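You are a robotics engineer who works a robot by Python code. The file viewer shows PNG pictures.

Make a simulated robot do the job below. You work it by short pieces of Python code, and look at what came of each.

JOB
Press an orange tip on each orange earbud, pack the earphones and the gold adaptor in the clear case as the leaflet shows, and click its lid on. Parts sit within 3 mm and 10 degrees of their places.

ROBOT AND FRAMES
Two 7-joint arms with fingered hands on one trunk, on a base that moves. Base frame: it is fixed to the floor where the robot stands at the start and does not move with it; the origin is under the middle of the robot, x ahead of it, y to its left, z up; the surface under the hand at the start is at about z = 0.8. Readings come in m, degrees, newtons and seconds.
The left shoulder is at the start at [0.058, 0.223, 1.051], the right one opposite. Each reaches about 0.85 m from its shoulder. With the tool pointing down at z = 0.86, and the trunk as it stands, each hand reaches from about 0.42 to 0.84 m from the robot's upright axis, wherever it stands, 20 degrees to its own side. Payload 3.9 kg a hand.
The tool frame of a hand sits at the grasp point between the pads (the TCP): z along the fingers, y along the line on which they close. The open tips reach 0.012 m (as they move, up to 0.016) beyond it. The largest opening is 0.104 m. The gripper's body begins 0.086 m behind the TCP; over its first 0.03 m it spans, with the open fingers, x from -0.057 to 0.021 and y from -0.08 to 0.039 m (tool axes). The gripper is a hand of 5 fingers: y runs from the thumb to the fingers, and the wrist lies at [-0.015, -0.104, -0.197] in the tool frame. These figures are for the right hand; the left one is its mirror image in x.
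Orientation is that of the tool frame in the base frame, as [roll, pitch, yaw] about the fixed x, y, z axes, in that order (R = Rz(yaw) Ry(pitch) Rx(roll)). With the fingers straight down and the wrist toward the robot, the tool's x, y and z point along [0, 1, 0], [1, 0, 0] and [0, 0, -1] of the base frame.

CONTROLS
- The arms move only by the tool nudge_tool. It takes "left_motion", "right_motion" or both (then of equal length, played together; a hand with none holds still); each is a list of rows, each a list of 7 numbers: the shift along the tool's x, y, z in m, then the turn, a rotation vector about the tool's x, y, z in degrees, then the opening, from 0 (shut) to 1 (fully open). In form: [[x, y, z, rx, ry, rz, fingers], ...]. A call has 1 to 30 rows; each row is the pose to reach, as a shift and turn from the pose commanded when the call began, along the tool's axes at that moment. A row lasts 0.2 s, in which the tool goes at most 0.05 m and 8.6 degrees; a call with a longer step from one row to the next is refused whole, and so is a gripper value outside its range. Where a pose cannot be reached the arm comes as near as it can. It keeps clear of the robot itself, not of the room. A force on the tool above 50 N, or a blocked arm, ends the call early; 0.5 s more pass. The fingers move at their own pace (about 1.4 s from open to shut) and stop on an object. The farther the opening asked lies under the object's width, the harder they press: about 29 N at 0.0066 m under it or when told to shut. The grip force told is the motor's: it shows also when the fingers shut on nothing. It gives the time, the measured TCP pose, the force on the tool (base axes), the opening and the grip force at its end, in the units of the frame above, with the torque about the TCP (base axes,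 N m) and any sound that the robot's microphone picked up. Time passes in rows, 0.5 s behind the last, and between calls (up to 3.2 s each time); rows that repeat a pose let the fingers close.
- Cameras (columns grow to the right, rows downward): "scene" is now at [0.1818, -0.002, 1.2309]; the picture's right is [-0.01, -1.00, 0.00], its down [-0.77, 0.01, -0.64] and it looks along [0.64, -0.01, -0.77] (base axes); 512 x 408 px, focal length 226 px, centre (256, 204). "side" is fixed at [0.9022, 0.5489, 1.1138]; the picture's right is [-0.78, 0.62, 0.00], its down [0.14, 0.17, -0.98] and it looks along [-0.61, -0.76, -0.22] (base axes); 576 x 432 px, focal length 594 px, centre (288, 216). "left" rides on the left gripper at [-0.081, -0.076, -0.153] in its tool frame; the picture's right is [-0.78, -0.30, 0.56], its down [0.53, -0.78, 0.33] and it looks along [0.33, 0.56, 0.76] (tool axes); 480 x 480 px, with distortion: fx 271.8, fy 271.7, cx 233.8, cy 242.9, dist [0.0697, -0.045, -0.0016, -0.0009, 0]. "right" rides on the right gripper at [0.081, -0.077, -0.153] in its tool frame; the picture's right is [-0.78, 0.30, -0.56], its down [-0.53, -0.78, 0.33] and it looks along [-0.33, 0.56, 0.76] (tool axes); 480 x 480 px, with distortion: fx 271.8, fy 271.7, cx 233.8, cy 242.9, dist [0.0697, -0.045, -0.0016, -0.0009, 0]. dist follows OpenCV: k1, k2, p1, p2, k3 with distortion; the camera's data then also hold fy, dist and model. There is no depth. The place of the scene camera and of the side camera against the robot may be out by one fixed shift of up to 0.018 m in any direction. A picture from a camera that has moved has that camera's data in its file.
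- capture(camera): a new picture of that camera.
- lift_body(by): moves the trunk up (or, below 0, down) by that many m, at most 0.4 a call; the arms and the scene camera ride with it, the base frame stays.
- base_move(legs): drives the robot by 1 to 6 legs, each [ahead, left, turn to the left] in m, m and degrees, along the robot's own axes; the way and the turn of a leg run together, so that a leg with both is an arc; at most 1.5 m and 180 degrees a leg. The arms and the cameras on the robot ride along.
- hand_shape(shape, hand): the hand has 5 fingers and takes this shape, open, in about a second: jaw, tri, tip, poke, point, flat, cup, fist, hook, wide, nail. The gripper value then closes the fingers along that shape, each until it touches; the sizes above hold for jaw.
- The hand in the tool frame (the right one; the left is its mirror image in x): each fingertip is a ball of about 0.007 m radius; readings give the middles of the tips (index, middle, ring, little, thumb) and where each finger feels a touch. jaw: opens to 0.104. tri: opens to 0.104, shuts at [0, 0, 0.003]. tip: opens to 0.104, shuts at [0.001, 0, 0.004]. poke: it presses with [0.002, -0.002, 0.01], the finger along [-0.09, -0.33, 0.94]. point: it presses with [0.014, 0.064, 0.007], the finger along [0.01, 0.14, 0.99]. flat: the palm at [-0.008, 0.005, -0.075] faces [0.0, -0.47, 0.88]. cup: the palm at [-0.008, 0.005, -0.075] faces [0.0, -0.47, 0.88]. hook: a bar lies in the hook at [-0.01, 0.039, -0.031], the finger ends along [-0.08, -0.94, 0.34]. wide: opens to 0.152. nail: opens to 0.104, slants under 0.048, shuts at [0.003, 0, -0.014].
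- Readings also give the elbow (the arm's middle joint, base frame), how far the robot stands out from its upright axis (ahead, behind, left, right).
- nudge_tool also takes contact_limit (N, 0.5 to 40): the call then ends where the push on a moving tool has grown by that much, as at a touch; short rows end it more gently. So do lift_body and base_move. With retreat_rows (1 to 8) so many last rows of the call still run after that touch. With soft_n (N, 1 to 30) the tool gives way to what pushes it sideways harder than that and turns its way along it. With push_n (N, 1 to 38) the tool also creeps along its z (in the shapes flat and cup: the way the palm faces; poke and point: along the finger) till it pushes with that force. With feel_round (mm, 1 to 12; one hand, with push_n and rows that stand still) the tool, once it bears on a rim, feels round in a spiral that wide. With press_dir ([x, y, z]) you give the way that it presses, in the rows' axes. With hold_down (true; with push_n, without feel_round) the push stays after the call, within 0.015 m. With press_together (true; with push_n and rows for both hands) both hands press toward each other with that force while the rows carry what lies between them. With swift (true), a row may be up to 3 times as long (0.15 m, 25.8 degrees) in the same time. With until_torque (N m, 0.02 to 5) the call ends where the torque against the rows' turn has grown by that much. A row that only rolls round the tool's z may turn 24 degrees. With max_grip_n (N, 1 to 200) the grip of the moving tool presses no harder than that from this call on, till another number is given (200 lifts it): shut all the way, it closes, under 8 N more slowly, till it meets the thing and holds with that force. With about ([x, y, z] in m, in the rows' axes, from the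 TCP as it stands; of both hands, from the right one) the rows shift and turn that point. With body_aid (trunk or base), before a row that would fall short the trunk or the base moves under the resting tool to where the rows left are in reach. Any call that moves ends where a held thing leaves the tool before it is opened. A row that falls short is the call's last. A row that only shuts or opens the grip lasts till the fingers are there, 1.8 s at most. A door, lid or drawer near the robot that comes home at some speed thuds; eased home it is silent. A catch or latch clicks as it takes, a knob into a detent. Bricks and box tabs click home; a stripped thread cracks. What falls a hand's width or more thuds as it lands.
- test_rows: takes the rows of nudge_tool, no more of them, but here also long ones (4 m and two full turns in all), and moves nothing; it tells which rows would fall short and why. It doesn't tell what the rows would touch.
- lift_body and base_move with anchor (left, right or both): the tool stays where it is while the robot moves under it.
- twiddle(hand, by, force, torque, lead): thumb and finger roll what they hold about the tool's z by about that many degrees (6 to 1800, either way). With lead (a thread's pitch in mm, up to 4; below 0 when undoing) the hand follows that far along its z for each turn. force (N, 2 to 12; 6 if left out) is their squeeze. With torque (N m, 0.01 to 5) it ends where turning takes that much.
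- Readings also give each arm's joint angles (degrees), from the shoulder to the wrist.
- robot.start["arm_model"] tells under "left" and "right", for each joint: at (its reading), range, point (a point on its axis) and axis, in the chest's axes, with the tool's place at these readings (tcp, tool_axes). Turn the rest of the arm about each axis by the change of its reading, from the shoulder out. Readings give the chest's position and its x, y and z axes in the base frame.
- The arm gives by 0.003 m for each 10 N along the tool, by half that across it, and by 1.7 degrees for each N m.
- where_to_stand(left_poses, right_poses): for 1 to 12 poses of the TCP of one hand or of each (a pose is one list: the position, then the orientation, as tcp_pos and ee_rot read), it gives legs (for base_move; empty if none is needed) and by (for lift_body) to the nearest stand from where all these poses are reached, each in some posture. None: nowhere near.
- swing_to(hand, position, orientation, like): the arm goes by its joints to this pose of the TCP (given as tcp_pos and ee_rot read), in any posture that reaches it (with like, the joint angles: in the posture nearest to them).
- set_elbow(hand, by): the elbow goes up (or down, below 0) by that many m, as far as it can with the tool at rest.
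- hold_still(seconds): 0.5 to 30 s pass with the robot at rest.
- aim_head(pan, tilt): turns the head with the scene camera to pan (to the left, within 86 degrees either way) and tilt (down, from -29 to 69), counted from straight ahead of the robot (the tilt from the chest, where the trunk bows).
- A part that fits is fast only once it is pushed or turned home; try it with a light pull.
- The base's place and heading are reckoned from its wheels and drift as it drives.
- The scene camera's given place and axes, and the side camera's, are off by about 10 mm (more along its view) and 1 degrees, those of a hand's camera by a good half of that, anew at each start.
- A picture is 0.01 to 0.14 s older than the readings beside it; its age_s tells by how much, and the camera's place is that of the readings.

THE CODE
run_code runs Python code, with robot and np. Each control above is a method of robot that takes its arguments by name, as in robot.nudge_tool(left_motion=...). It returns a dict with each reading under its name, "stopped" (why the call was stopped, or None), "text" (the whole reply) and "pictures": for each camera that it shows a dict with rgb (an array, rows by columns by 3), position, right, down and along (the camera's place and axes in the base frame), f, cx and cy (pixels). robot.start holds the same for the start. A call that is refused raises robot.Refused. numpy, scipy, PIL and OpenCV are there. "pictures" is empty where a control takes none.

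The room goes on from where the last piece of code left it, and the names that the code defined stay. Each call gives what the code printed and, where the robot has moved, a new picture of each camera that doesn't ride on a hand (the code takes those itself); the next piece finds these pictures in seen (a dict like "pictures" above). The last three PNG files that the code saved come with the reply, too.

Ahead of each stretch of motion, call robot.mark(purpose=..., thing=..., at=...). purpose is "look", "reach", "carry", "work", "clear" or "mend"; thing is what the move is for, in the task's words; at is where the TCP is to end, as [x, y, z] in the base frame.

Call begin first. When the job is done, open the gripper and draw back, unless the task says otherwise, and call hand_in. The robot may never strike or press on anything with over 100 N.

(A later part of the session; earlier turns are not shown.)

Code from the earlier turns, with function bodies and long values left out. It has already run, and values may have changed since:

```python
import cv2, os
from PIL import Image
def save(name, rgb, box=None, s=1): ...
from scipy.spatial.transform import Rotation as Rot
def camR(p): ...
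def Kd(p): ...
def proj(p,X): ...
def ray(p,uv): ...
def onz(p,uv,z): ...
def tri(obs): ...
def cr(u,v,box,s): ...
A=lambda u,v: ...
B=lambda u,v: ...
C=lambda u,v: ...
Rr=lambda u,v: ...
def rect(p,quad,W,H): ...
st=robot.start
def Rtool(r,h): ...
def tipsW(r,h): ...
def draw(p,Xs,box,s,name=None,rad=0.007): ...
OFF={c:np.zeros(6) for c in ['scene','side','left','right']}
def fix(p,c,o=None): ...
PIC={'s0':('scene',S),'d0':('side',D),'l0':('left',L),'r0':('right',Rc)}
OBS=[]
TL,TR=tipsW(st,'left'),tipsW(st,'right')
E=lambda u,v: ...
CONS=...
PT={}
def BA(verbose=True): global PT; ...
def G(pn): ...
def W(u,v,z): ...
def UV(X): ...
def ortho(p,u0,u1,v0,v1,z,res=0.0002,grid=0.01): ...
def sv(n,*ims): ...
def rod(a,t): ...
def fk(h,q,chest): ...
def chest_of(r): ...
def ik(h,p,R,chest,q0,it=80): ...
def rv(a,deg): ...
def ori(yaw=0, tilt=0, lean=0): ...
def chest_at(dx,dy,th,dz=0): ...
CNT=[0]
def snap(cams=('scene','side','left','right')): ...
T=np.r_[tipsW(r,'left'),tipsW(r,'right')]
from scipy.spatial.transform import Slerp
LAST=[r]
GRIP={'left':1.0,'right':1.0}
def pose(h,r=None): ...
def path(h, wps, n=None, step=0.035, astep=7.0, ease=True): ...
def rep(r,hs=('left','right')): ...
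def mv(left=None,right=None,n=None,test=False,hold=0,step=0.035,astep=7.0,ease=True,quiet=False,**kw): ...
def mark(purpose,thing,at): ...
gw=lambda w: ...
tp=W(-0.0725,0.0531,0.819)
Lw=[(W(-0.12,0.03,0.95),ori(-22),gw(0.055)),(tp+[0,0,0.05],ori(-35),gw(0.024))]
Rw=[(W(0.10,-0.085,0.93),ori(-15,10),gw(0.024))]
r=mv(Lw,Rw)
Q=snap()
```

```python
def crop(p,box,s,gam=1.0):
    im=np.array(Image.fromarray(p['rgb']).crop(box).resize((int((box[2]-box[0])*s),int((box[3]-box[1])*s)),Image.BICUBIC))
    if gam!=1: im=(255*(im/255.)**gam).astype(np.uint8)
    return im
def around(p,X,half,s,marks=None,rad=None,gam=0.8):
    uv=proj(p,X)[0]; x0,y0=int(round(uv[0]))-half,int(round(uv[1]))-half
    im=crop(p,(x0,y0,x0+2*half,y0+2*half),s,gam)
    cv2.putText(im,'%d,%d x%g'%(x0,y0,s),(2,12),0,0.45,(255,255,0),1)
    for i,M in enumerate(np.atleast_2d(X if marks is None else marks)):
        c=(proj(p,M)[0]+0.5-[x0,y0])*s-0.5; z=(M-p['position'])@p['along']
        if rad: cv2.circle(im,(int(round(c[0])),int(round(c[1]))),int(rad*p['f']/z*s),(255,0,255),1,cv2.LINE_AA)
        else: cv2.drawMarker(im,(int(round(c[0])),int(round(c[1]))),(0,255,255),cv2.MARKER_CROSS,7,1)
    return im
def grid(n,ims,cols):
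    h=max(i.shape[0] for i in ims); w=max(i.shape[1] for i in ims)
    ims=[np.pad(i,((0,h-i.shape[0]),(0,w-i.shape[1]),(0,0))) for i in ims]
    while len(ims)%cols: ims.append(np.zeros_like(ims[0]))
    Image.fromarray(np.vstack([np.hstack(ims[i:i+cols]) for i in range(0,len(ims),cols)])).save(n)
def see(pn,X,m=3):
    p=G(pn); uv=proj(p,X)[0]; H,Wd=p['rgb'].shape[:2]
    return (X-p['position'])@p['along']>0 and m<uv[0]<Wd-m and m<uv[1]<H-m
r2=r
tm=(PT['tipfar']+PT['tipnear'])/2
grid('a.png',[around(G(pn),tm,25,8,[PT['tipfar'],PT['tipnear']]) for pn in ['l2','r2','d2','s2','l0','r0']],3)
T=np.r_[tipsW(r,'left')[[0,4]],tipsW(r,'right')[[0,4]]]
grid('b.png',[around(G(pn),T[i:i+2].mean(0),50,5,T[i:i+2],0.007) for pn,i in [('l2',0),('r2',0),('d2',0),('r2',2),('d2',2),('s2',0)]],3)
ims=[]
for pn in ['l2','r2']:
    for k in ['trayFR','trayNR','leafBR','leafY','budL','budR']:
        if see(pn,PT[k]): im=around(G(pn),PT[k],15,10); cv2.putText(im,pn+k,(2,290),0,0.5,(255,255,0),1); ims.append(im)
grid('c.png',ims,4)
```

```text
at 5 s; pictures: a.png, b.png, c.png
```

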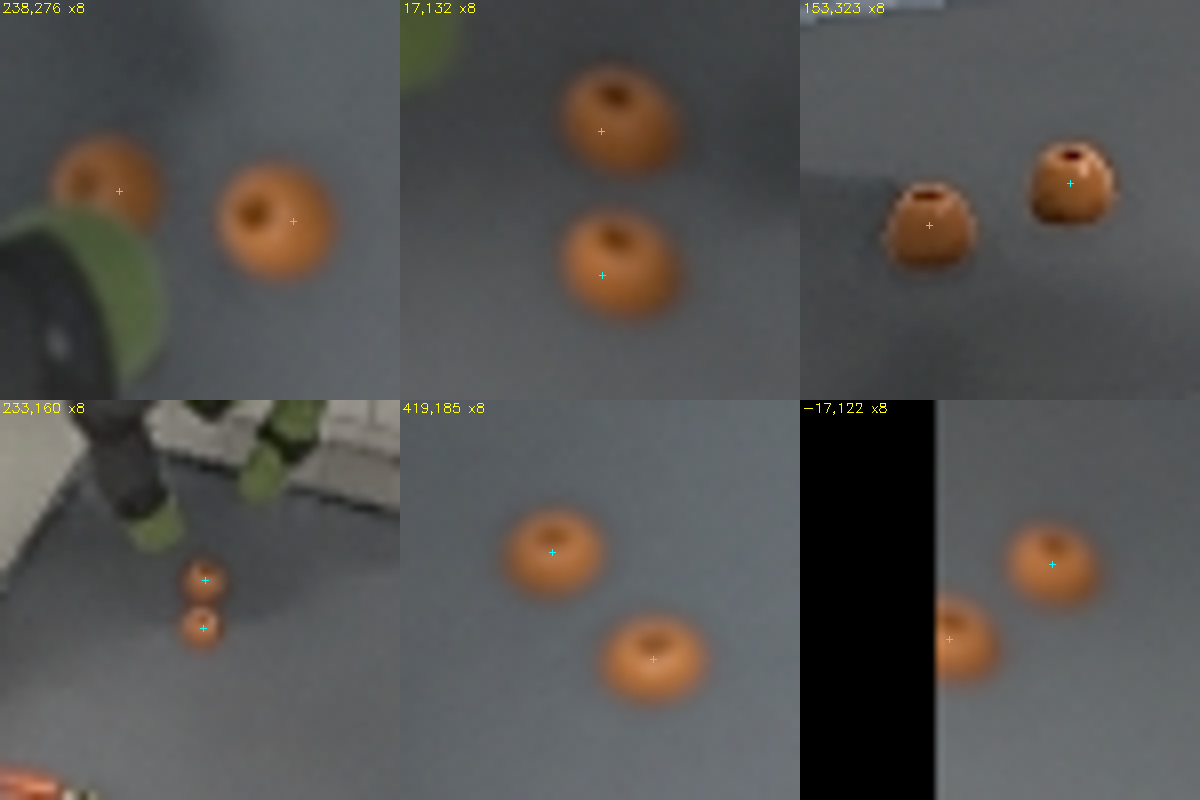

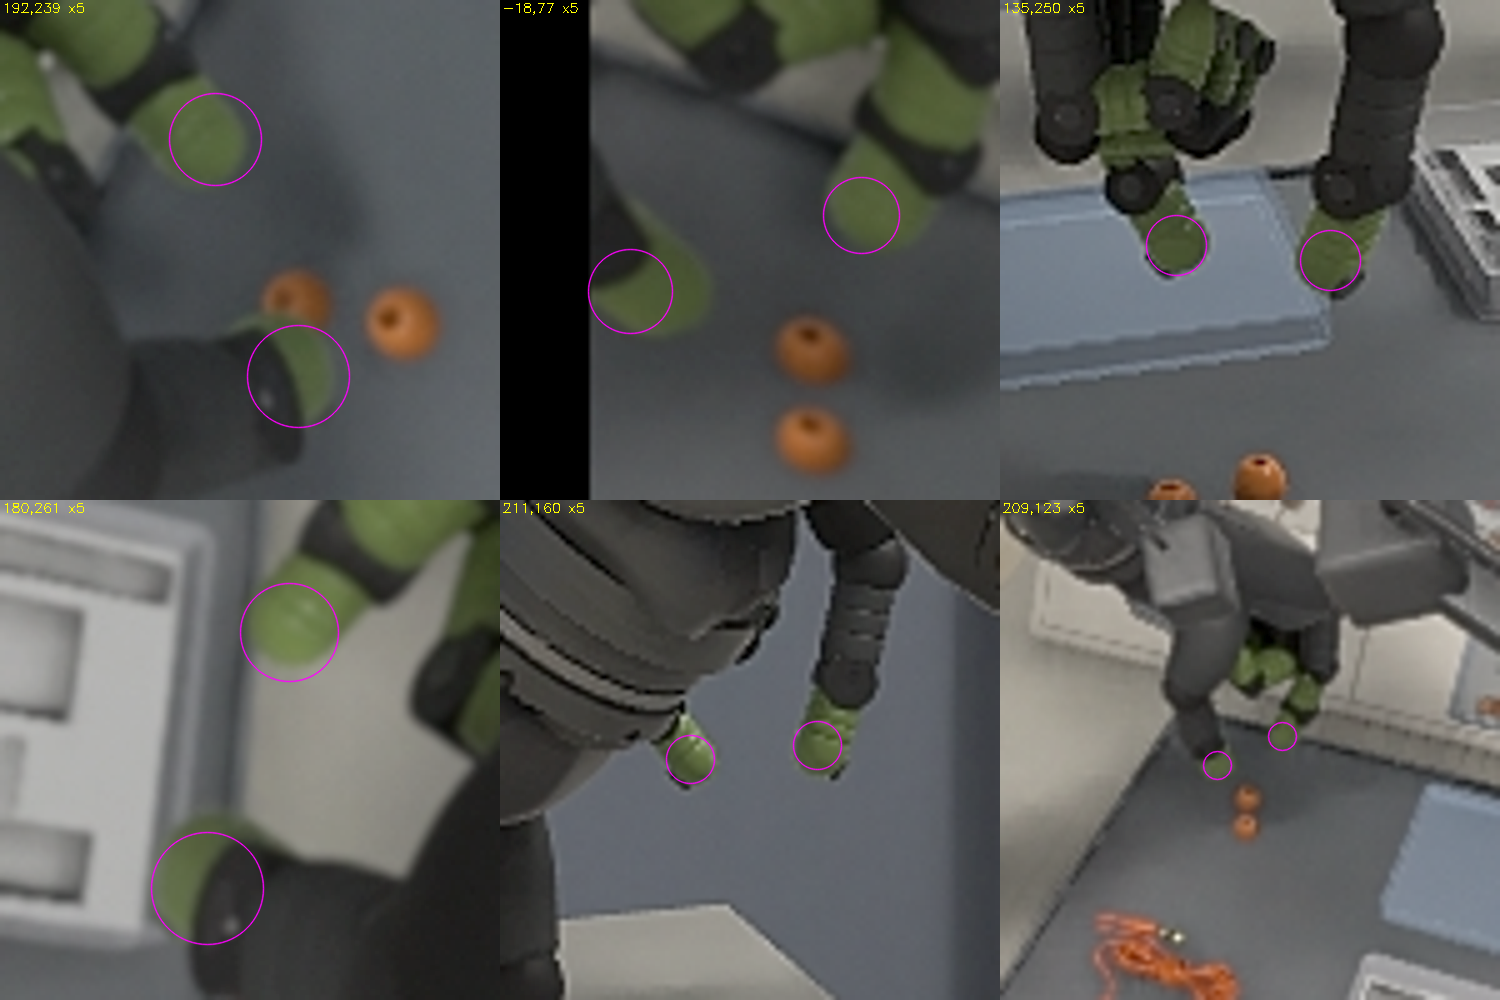

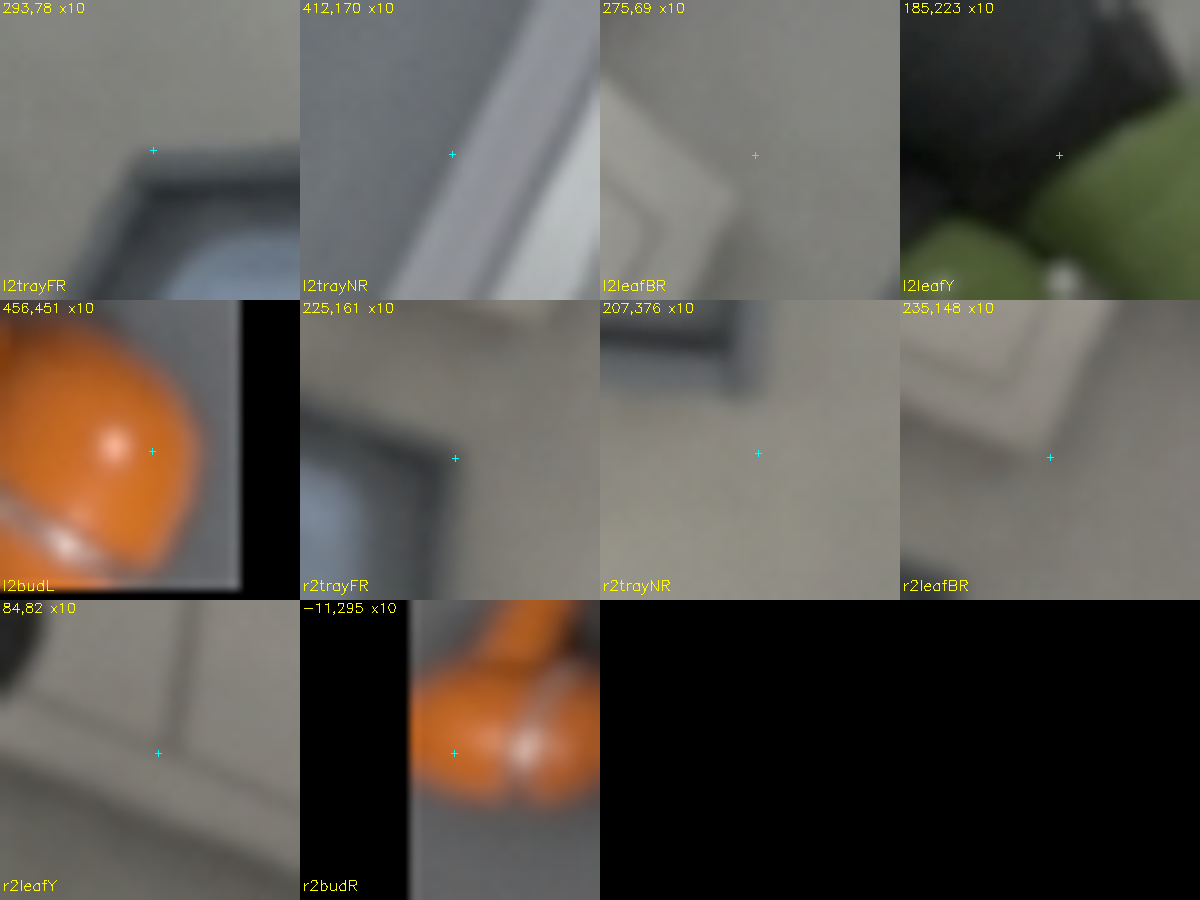

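```python
def add(pn,name,u,v,org,s,off=(0,0),sig=0.5): OBS.append((pn,name,cr(u-off[0],v-off[1],org,s),sig))
for pn,org,off,d in [('l2',(238,276),(0,0),{'tipnear':(276,222),'hnear':(253,214),'tipfar':(106,188),'hfar':(82,186)}),
 ('r2',(17,132),(400,0),{'tipfar':(620,121),'hfar':(615,95),'tipnear':(622,265),'hnear':(615,238)}),
 ('d2',(153,323),(800,0),{'hfar':(928,194),'hnear':(1072,155)}),
 ('s2',(233,160),(0,400),{'tipfar':(204,581),'tipnear':(201,627)}),
 ('l0',(419,185),(400,400),{'hfar':(553,537),'hnear':(654,644)}),
 ('r0',(-17,122),(800,400),{'hfar':(1053,545),'hnear':(952,620)})]:
    for k,(u,v) in d.items(): add(pn,k,u,v,org,8,off,0.35)
for pn,org,off,d in [('l2',(192,239),(0,0),{0:(200,141),1:(283,366)}),('r2',(-18,77),(500,0),{0:(872,208),1:(668,294)}),('d2',(135,250),(1000,0),{0:(1176,242),1:(1330,259)}),
 ('r2',(180,261),(0,500),{2:(296,616),3:(208,868)}),('d2',(211,160),(500,500),{2:(690,760),3:(818,745)}),('s2',(209,123),(1000,500),{0:(1283,737),1:(1217,765)})]:
    for k,(u,v) in d.items(): add(pn,T[k].copy(),u,v,org,5,off,0.9)
add('l2','trayFR',135,156,(293,78),10); add('l2','leafBR',738,192,(275,69),10,(600,0))
add('r2','trayFR',463,447,(225,161),10,(300,300)); add('r2','trayNR',765,397,(207,376),10,(600,300),0.8); add('r2','leafBR',1040,453,(235,148),10,(900,300))
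add('r2','leafY',172,750,(84,82),10,(0,600))
BA()
sv('a.png',ortho(G('r2'),0.0,0.14,-0.12,0.0,0.8205,0.0002),ortho(G('l2'),0.0,0.14,-0.12,0.0,0.8205,0.0002))
sv('b.png',ortho(G('l2'),-0.13,-0.03,-0.11,-0.01,0.813,0.00015),ortho(G('r2'),-0.09,-0.02,-0.11,-0.01,0.813,0.00015))
sv('c.png',ortho(G('d0'),0.0,0.14,-0.12,0.0,0.8205,0.0002),ortho(G('s0'),0.0,0.14,-0.12,0.0,0.8205,0.0002))
```

```text
scene [ 19.083    3.7996 -12.6622] [ 0.7816 -0.0474 -0.9499] sd [2.6 1.9 0.9]
side [ 2.5353 -4.7871 11.4871] [-0.669   0.149   0.3691] sd [1.4 1.3 1.9]
left [-1.4703  6.132  -7.0565] [ 0.5318 -0.1337 -0.493 ] sd [0.7 1.1 1. ]
right [-0.9319 -4.7763  5.4621] [0.4412 0.6087 0.1467] sd [0.6 0.7 0.8]
adtop [0.4393 0.0754 0.855 ] [0.6 0.6 0.8]
budL [0.4612 0.0401 0.8141] [0.6 0.6 0.9]
budR [ 0.4466 -0.001   0.8148] [0.9 1.  0.9]
hfar [ 0.6099 -0.0302  0.8179] [0.5 0.3 0.7]
hnear [ 0.5878 -0.0294  0.8177] [0.5 0.3 0.7]
leafBL [0.7621 0.1045 0.8087] [6.3 1.4 6.8]
leafBR [ 0.6154 -0.2864  0.8066] [1.2 1.4 1.5]
leafTR [ 0.7574 -0.3404  1.064 ] [8.4 3.5 3.3]
leafX [ 0.7339 -0.1063  0.8865] [1.6 0.8 1.5]
leafY [ 0.6918 -0.0914  0.8147] [0.8 0.6 0.9]
tabNL [0.4588 0.2654 0.7847] [1.4 2.1 3.8]
tipfar [ 0.6099 -0.0304  0.813 ] [0.5 0.3 0.7]
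tipnear [ 0.5877 -0.0295  0.813 ] [0.5 0.3 0.7]
trayFL [0.6881 0.0077 0.812 ] [0.7 0.6 0.7]
trayFR [ 0.5877 -0.2611  0.8121] [0.7 0.8 0.7]
trayNL [0.4391 0.1035 0.8121] [0.7 0.6 0.7]
trayNR [ 0.336  -0.1666  0.8119] [0.7 0.8 0.7]
[('l0', 'known', array([-3.5, -0.5])), ('l0', 'known', array([-1.6,  0.6])), ('l0', 'known', array([-0.5,  1.3])), ('l0', 'known', array([-1.2,  1.8])), ('r0', 'known', array([ 3.4, -7.5])), ('r0', 'known', array([-0.8, -2. ])), ('l2', 'known', array([0.7, 2.4])), ('r2', 'known', array([0.2, 1.4])), ('r2', 'known', array([-4.5, -0.8])), ('r2', 'known', array([ 1.9, -0.1]))]
at 5 s; pictures: a.png, b.png, c.png
```

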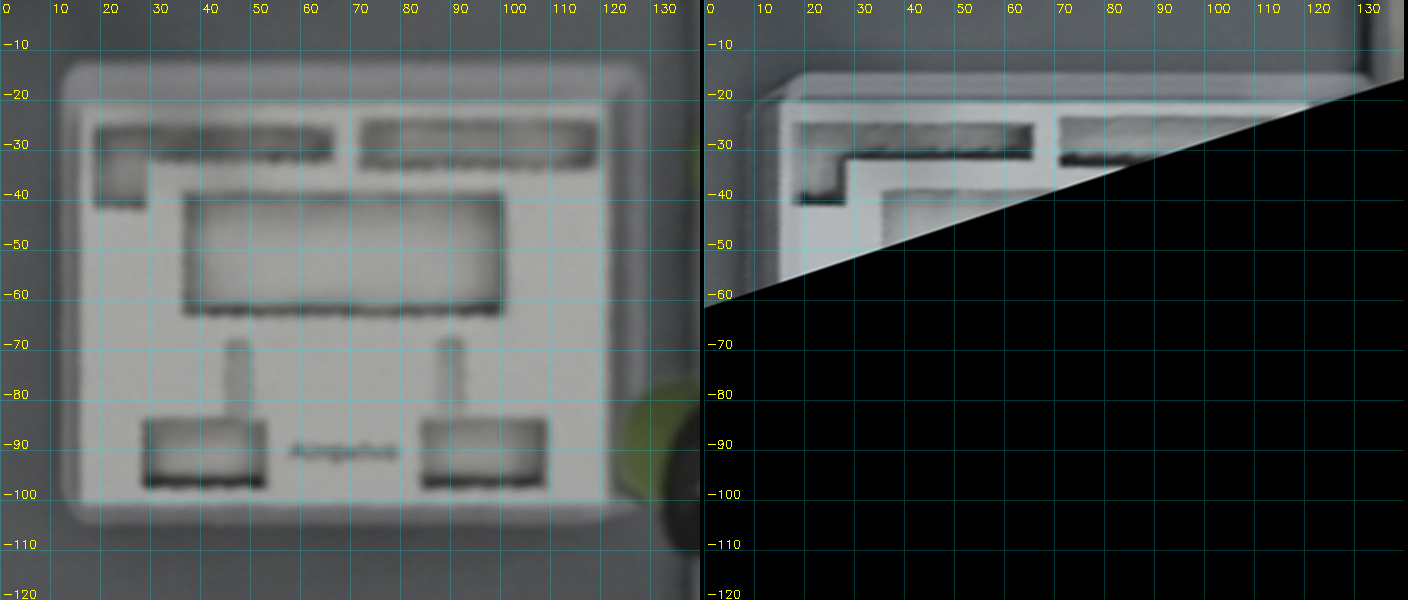

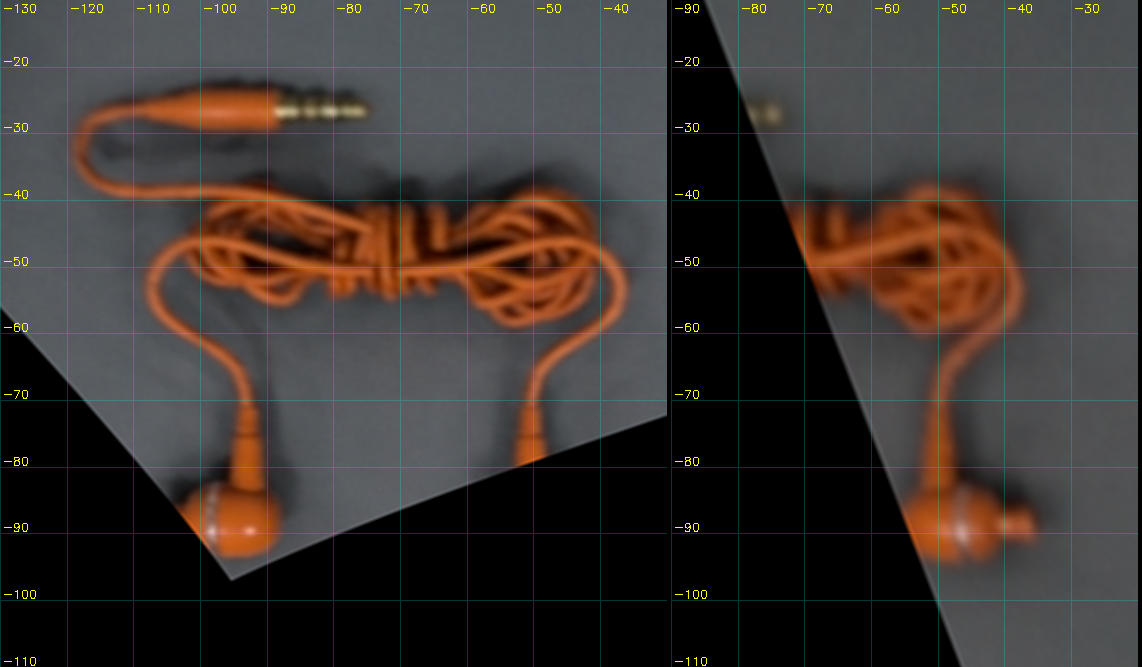

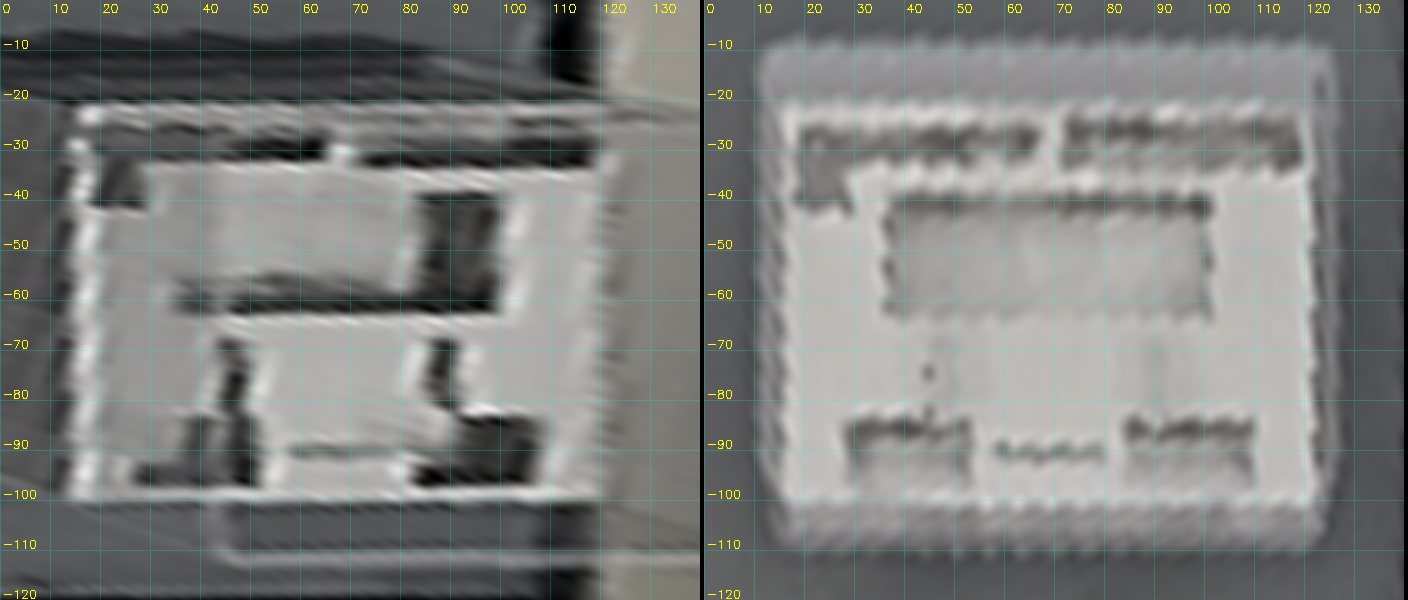

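```python
def addo(pn,name,u,v,z,sig=0.4): OBS.append((pn,name,tuple(proj(G(pn),W(u/1000,v/1000,z))[0]),sig))
for k,(a,b) in {'hFL':((36.5,-38.6),(35.6,-38.2)),'pF':((66.8,-25.2),(65.8,-24.6)),'pN':((66.8,-32.4),(65.8,-31.8)),'aF':((71.7,-23.8),(71.0,-23.4)),'aN':((71.7,-33.8),(71.0,-33.2)),'nR':((29.2,-41.8),(28.2,-41.0)),'nL':((18.6,-41.8),(17.6,-41.0))}.items():
    addo('r2',k,*a,0.8205); addo('l2',k,*b,0.8205)
addo('r2','hFR',101.2,-38.6,0.8205); addo('d0','hFR',99.8,-38.6,0.8205,0.6); addo('s0','hFR',101.6,-39.2,0.8205,0.6)
addo('r2','hNR',101.2,-63.2,0.8205); addo('d0','hNR',99.8,-62.6,0.8205,0.6); addo('s0','hNR',101.2,-63.4,0.8205,0.6)
addo('s0','nL',18.2,-42.6,0.8205,0.6); addo('d0','nL',18,-41.8,0.8205,0.6)
CONS.append(lambda Q:[(Q[a][2]-Q['hFL'][2])/0.0002 for a in ['pF','pN','aF','aN','nR','nL','hFR','hNR']])
# thumb picks are unsure (its end is hidden): lower their weight
th=[TL[4],TR[4],T[1],T[3]]
OBS[:]=[(o[0],o[1],o[2],(3.0 if o[0][0] in 'lr' else o[3])) if (not isinstance(o[1],str) and min(np.linalg.norm(o[1]-t) for t in th)<1e-6) else o for o in OBS]
BA()
tp=PT['tipnear'].copy(); Rg=ori(-35)
tcp=tp-Rg@np.array([0,-0.0007,0]); tcp[2]=0.8245
mark('reach','orange tip',[tcp[0],tcp[1],0.819])
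r=mv([(tcp,Rg,gw(0.022))],step=0.02)
Q=snap()
T=tipsW(r,'left')[[0,4]]
grid('a.png',[around(Q[c],PT['tipnear'],35,7,T,0.007) for c in ['left','right','side','scene']],2)
```

```text
scene [ 18.7713   3.9045 -12.8158] [ 0.7704 -0.0109 -0.9522] sd [2.4 1.8 0.9]
side [ 2.3295 -4.8147 10.3485] [-0.6812  0.1674  0.3609] sd [1.3 1.2 1.9]
left [-0.4515  5.6383 -8.2332] [ 0.4822 -0.3429 -0.4236] sd [0.6 0.8 0.7]
right [-1.6331 -4.4742  5.3052] [0.4465 0.7251 0.1902] sd [0.6 0.8 0.8]
aF [ 0.4643 -0.1369  0.8196] [0.4 0.5 0.8]
aN [ 0.4551 -0.1334  0.8196] [0.4 0.5 0.8]
adtop [0.439  0.0753 0.8546] [0.5 0.5 0.8]
budL [0.461  0.04   0.8136] [0.5 0.6 0.9]
budR [ 0.4466 -0.0009  0.8144] [0.9 1.  0.9]
hFL [ 0.463  -0.0984  0.8196] [0.4 0.4 0.8]
hFR [ 0.44   -0.1592  0.8196] [0.5 0.6 0.8]
hNR [ 0.4171 -0.1504  0.8196] [0.5 0.6 0.8]
hfar [ 0.6101 -0.0303  0.8175] [0.5 0.4 0.7]
hnear [ 0.588  -0.0296  0.8172] [0.5 0.3 0.7]
leafBL [0.7638 0.1049 0.8071] [6.3 1.4 6.9]
leafBR [ 0.615  -0.2866  0.8069] [1.1 1.4 1.5]
leafTR [ 0.7584 -0.3412  1.0637] [8.4 3.5 3.3]
leafX [ 0.7341 -0.1066  0.8863] [1.5 0.8 1.5]
leafY [ 0.6922 -0.0916  0.8142] [0.8 0.6 0.9]
nL [ 0.4666 -0.0805  0.8196] [0.4 0.4 0.8]
nR [ 0.4629 -0.0905  0.8196] [0.4 0.4 0.8]
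pF [ 0.465  -0.1316  0.8196] [0.4 0.5 0.8]
pN [ 0.4582 -0.1291  0.8196] [0.4 0.5 0.8]
tabNL [0.4585 0.2658 0.7849] [1.2 2.1 3.8]
tipfar [ 0.61   -0.0305  0.8126] [0.5 0.4 0.7]
tipnear [ 0.5878 -0.0296  0.8125] [0.5 0.3 0.7]
trayFL [0.6885 0.0076 0.8116] [0.8 0.6 0.7]
trayFR [ 0.5877 -0.2617  0.8117] [0.6 0.8 0.7]
trayNL [0.4388 0.1035 0.8117] [0.6 0.6 0.7]
trayNR [ 0.3358 -0.1666  0.8115] [0.7 0.8 0.7]
[('l0', 'known', array([-4.3, -0.9])), ('l0', 'known', array([-1.7,  1.1])), ('l0', 'known', array([-0.5,  1.7])), ('l0', 'known', array([-1.2,  2.1])), ('r0', 'known', array([ 4.3, -8.2])), ('r0', 'known', array([-0.5, -2.4])), ('r0', 'known', array([ 1. , -1.3])), ('l2', 'known', array([0.2, 2.5])), ('r2', 'known', array([-4.5, -1.1])), ('r2', 'known', array([ 2.6, -0.6]))]
stopped: None | clock 6.8 | {"left joints allow a turn about the tool's z of": [70.0, -140.0]}
left uvz [-72.0232  54.2433 823.3   ] rot [-179.9, 0.1, 34.5] F [0.0, 0.0, -0.7] T [-0.03, -0.01, 0.0] w 0.0222 gf 0.1 idx [-0.0002, 0.0184, 0.0037] th [-0.0006, -0.0192, 0.003] q [78.3, 15.9, -61.6, 80.4, 65.0, -69.9, 0.1]
snap 3
at 7 s; pictures: scene, side, a.png
```

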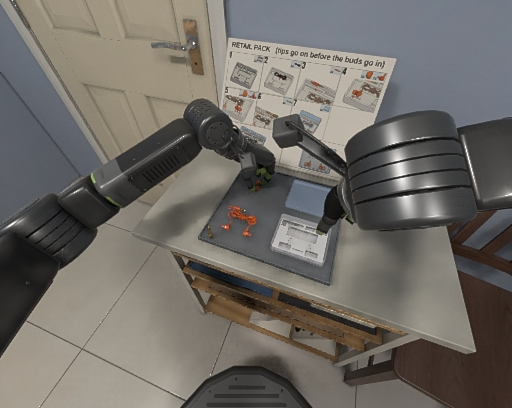

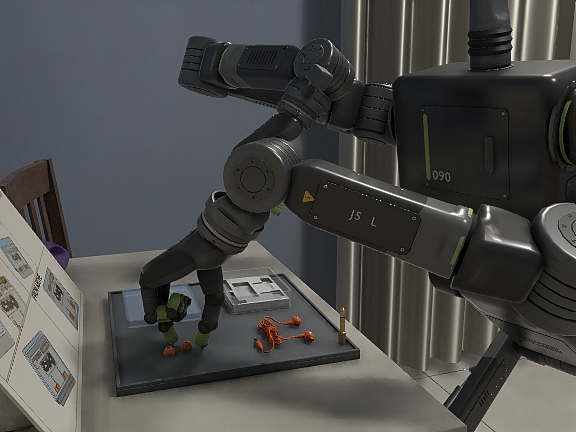

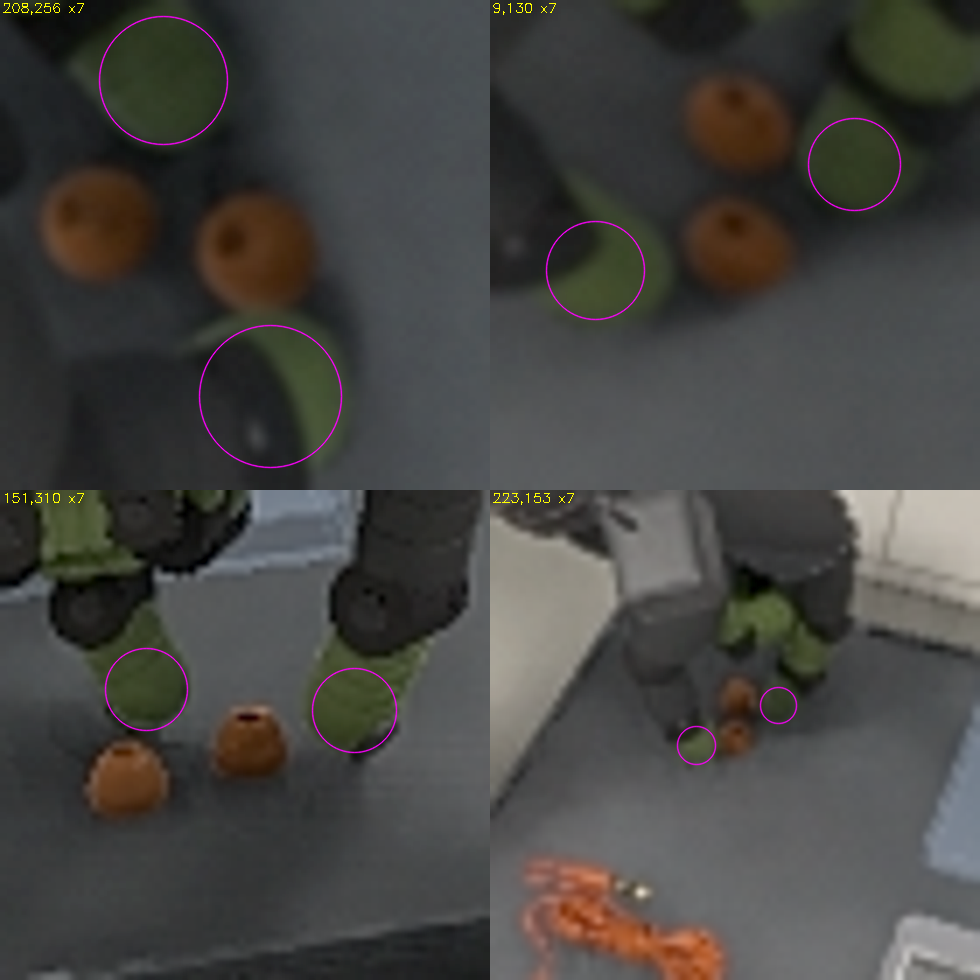

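```python
add('l3','tipnear',257,251,(208,256),7,(0,0),0.5); add('l3','hnear',230,241,(208,256),7,(0,0),0.5)
add('l3','tipfar',100,223,(208,256),7,(0,0),0.5); add('l3','hfar',71,213,(208,256),7,(0,0),0.5)
add('l3',T[0].copy(),161,82,(208,256),7,(0,0),0.8)
add('d3',T[0].copy(),146,689,(151,310),7,(0,490),0.8); add('d3',T[1].copy(),352,707,(151,310),7,(0,490),0.8)
add('r3',T[0].copy(),857,160,(9,130),7,(490,0),0.8)
BA(False)
print({c:(np.round(OFF[c][:3]*1000,1),np.round(np.degrees(OFF[c][3:]),2)) for c in OFF})
def intool(h,X,r=None):
    p,R=pose(h,r); return (np.array(X)-p)@R*1000
print(intool('left',PT['tipnear']),intool('left',PT['hnear']),PT['hnear'])
print(intool('left',onz(G('l3'),cr(230,241,(208,256),7),PT['hnear'][2])))
print(intool('left',tri([(G('l3'),cr(230,241,(208,256),7)),(G('d3'),cr(248,717-490,(151,310),7)),(G('r3'),cr(733-490,223,(9,130),7))])[0]))
```

```text
{'scene': (array([ 19.8,   3.7, -13.1]), array([ 0.71, -0.11, -1.01])), 'side': (array([ 2.8, -4.5, 10. ]), array([-0.66,  0.13,  0.28])), 'left': (array([-0.4,  4.6, -8.6]), array([ 0.27, -0.35, -0.4 ])), 'right': (array([-1.3, -4.1,  5.7]), array([0.51, 0.69, 0.1 ]))}
[-0.2691 -0.4727 11.2438] [-0.1563 -0.4144  6.4493] [ 0.5878 -0.0295  0.8169]
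[-0.2529 -0.7343  6.45  ]
[-0.0102 -0.2836  6.6028]
at 7 s; pictures: none, as the robot has not moved
```

```python
def rel(h,rows,quiet=False,**kw):
    r=robot.nudge_tool(**{h+'_motion':[[float(v) for v in x] for x in rows]},**kw); LAST[0]=r; GRIP[h]=rows[-1][6]
    if not quiet: rep(r,[h])
    return r
g=gw(0.022)
r=rel('left',[[0,0,z,0,0,0,g] for z in [0.002,0.003,0.004,0.005,0.006,0.007,0.008]],contact_limit=2.0)
print(r['text'])
Q=snap(); T=tipsW(r,'left')[[0,4]]
grid('a.png',[around(Q[c],PT['tipnear'],35,7,T,0.007) for c in ['left','side']],2)
```

```text
stopped: stopped in row 5 (left hand): the force on the tool changed by as much as was asked; the commanded pose now lies on the row's line, as far along as the tool got | clock 8.4 | {'left_touch': [[-0.0026, 0.02, 0.0118], None, None, None, None], "left joints allow a turn about the tool's z of": [70.0, -140.0], 'stopped in row 5 (left hand)': "the force on the tool changed by as much as was asked; the commanded pose now lies on the row's line, as far along as the tool got"}
left uvz [-72.1978  53.8567 819.9   ] rot [180.0, 0.1, 34.5] F [-0.5, -0.3, 1.5] T [-0.04, 0.02, 0.0] w 0.0242 gf 0.0 idx [-0.0002, 0.0184, 0.0037] th [-0.0006, -0.0192, 0.003] q [78.0, 15.9, -61.7, 80.2, 64.9, -69.6, -0.2]
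clock: 8.4
left_tcp_pos: [0.5879, -0.0295, 0.8199]
left_ee_rot: [180.0, 0.1, 34.5]
left_wrist_force: [-0.5, -0.3, 1.5]
left_wrist_torque: [-0.04, 0.02, 0.0]
left_grip_width: 0.0242
left_grasp_force: 0.0
left_shape: tip
left_fingertips: [[-0.0002, 0.0184, 0.0037], [0.0088, -0.003, -0.0472], [0.0249, -0.0077, -0.0542], [0.0363, -0.0078, -0.0613], [-0.0006, -0.0192, 0.003]]
left_touch: [[-0.0026, 0.02, 0.0118], -, -, -, -]
left_joint angles: [78.0, 15.9, -61.7, 80.2, 64.9, -69.6, -0.2]
left_elbow: [0.3584, 0.2952, 0.9406]
right_tcp_pos: [0.3963, -0.1411, 0.9302]
right_ee_rot: [-177.4, -9.7, 54.0]
right_wrist_force: [-0.3, -0.8, 0.6]
right_wrist_torque: [0.03, -0.02, -0.04]
right_grip_width: 0.0238
right_grasp_force: 0.0
right_shape: tip
right_fingertips: [[-0.0001, 0.0177, 0.0042], [-0.0096, -0.0036, -0.0469], [-0.0252, -0.0069, -0.055], [-0.0373, -0.0078, -0.062], [0.0007, -0.0194, 0.0022]]
right_joint angles: [119.1, 41.6, -90.9, 138.2, -103.1, 103.7, -48.1]
right_elbow: [0.3025, -0.4247, 1.1351]
left joints allow a turn about the tool's z of: [70.0, -140.0]
trunk travel left (down, up): [-0.174, 0.217]
robot x, y, heading: [-0.0, 0.0014, -0.2]
stands out: [0.653, 0.424, 0.373, 0.489]
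chest position: [0.0205, -0.0015, 1.0562]
chest axes: [[0.9855, 0.0001, -0.1697], [0.0, 1.0, 0.0007], [0.1697, -0.0007, 0.9855]]
head pan, tilt: [-0.6, 40.6]
stopped in row 5 (left hand): the force on the tool changed by as much as was asked; the commanded pose now lies on the row's line, as far along as the tool got
snap 4
at 8 s; pictures: scene, side, a.png
```

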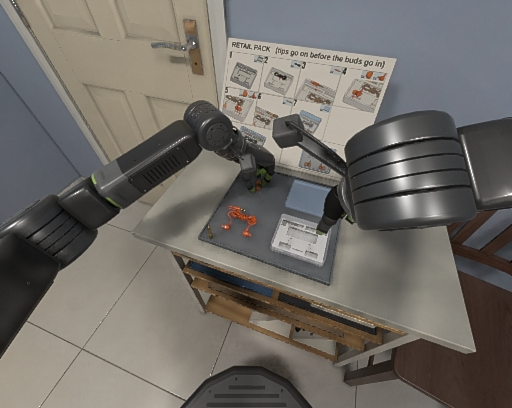

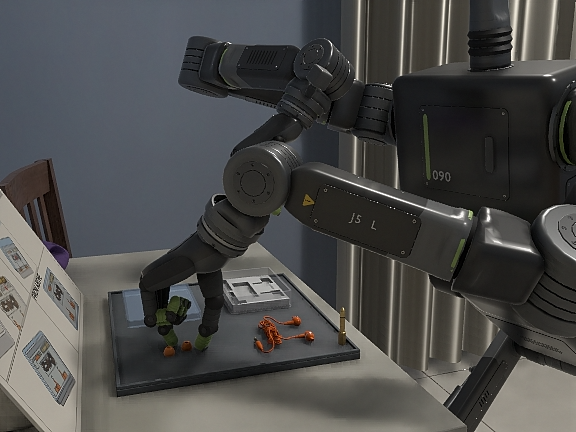

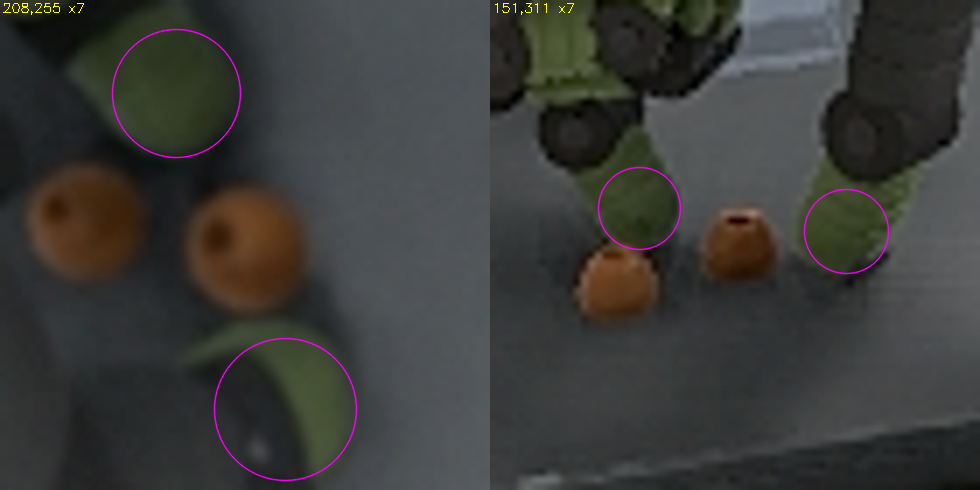

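```python
r=rel('left',[[0,0,0,0,0,0,0.0]],max_grip_n=7)
Q=snap(); T=tipsW(r,'left')[[0,4]]
grid('a.png',[around(Q[c],PT['tipnear'],30,8,T,0.007) for c in ['left','side','right']],3)
```

```text
stopped: None | clock 10.1 | {'left_mean force': [0.36, -0.79, 2.34], 'left_touch': [[-0.0016, 0.003, 0.007], None, None, None, [0.001, -0.0061, 0.0065]], 'right_mean force': [-0.05, 0.02, -0.09], "left joints allow a turn about the tool's z of": [70.0, -140.0]}
left uvz [-72.4577  54.8275 822.    ] rot [180.0, 0.1, 34.5] F [-0.4, -1.7, 3.2] T [-0.03, 0.0, -0.01] w 0.0008 gf 5.1 idx [-0.0005, 0.0084, 0.005] th [0.0002, -0.0109, 0.0021] q [78.1, 15.8, -61.6, 80.1, 64.9, -69.6, -0.2]
snap 5
at 10 s; pictures: scene, side, a.png
```

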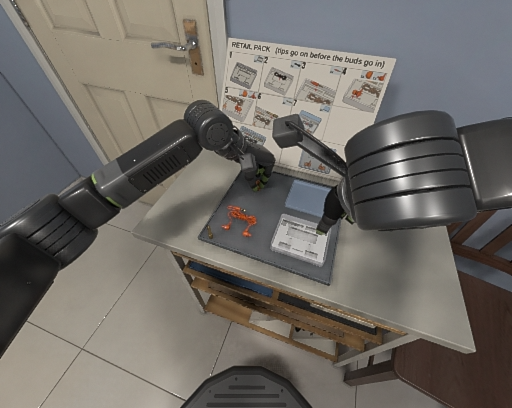

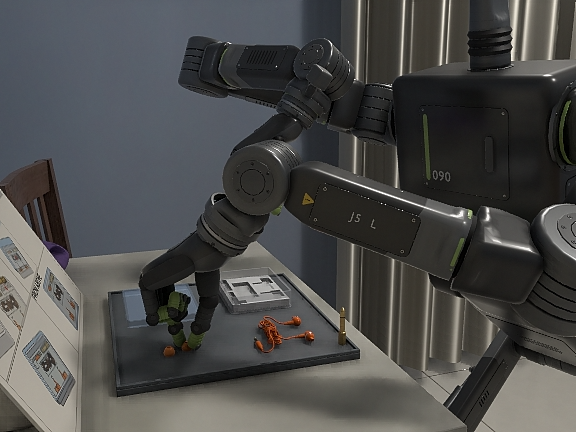

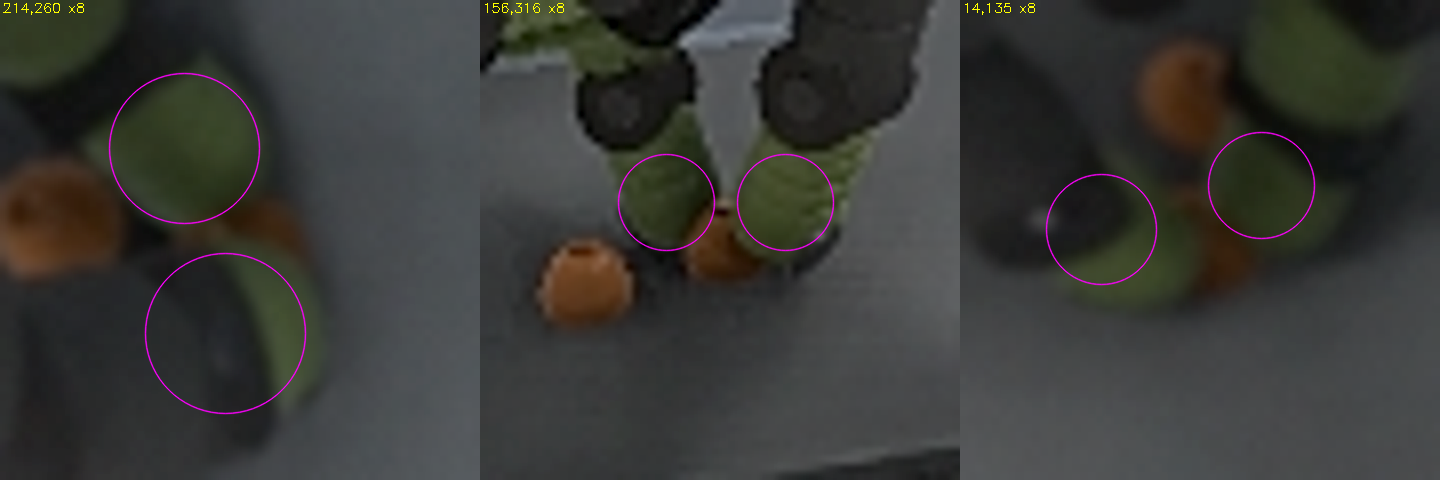

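```python
mark('carry','orange tip',pose('left')[0]+[0,0,0.012])
r=rel('left',[[0,0,-z,0,0,0,0.0] for z in [0.003,0.007,0.012]])
Q=snap(); T=tipsW(r,'left')[[0,4]]
grid('a.png',[around(Q[c],T.mean(0)-[0,0,0.005],30,8,T,0.007) for c in ['left','side','right']],3)
```

```text
stopped: None | clock 11.2 | {"left joints allow a turn about the tool's z of": [70.0, -140.0]}
left uvz [-71.6676  52.4535 832.    ] rot [-179.9, 0.1, 34.5] F [-0.9, 0.6, -0.3] T [0.03, 0.01, 0.02] w 0.0009 gf 7.1 idx [-0.0021, 0.0025, 0.0039] th [-0.0002, -0.0067, 0.0017] q [79.0, 15.8, -61.2, 80.5, 65.4, -70.8, 0.3]
snap 6
at 11 s; pictures: scene, side, a.png
```

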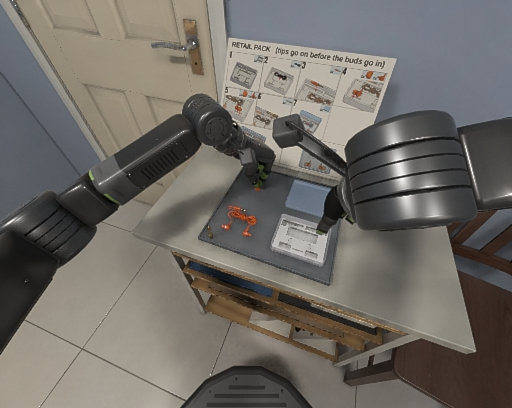

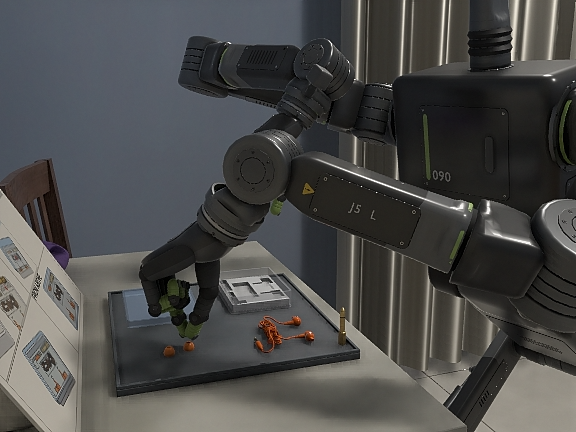

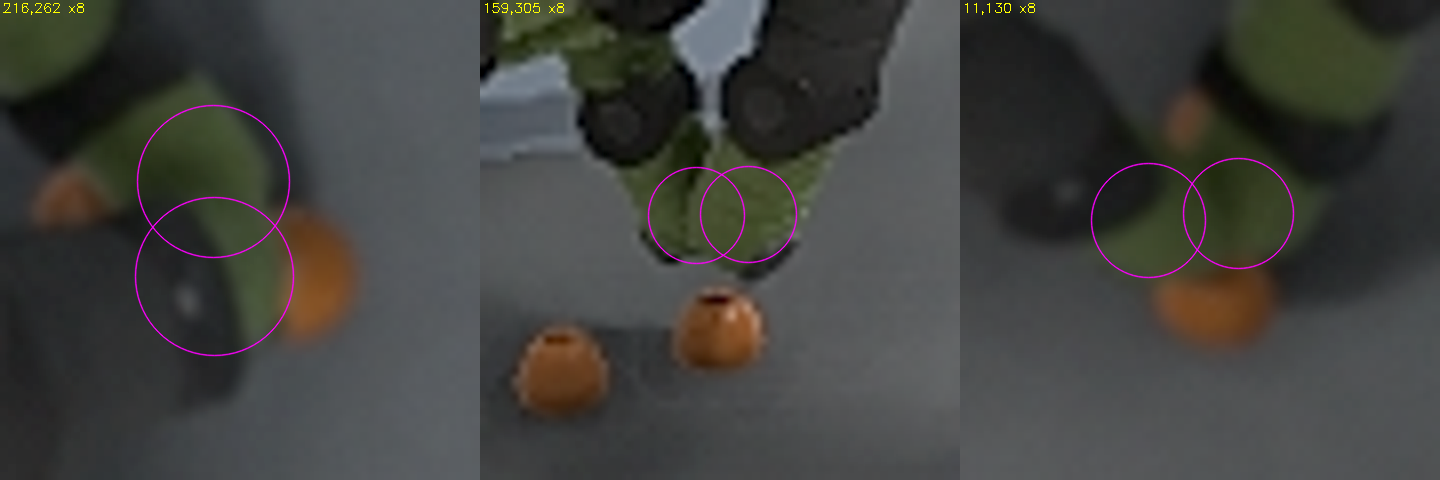

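```python
mark('mend','orange tip',pose('left')[0]+[0,0,0.008])
r=rel('left',[[0,0,-0.008,0,0,0,0.25]],quiet=True)
r=robot.hand_shape(shape='nail',hand='left'); LAST[0]=r; GRIP['left']=1.0; rep(r,['left'])
r=rel('left',[[0,0,0,0,0,0,gw(0.022)]])
print(r['left_fingertips'])
Q=snap(); T=tipsW(r,'left')[[0,4]]
grid('a.png',[around(Q[c],T.mean(0)-[0,0,0.012],45,6,T,0.007) for c in ['left','side','right','scene']],2)
```

```text
stopped: None | clock 12.9 | {}
left uvz [-72.5388  54.4761 839.8   ] rot [-179.9, 0.1, 34.5] F [-0.7, 0.3, 0.3] T [-0.01, -0.01, 0.0] w 0.0999 gf 0.1 idx [0.0, 0.0553, 0.0031] th [-0.0005, -0.0591, 0.0014] q [79.7, 15.8, -60.8, 80.6, 65.8, -71.6, 0.3]
stopped: None | clock 15.4 | {'left_mean force': [-0.03, 0.11, -0.07], 'right_mean force': [-0.1, 0.08, -0.05], "left joints allow a turn about the tool's z of": [70.0, -140.0]}
left uvz [-72.5388  54.4761 839.8   ] rot [-179.9, 0.1, 34.5] F [-0.4, 0.1, 0.0] T [0.02, 0.0, 0.01] w 0.0229 gf 0.0 idx [-0.0028, 0.0183, -0.0142] th [-0.0024, -0.0197, -0.0153] q [79.7, 15.8, -60.8, 80.6, 65.8, -71.6, 0.3]
[[-0.0028, 0.0183, -0.0142], [0.0093, -0.0032, -0.0466], [0.0251, -0.0072, -0.0545], [0.0361, -0.0078, -0.0615], [-0.0024, -0.0197, -0.0153]]
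snap 7
at 15 s; pictures: scene, side, a.png
```

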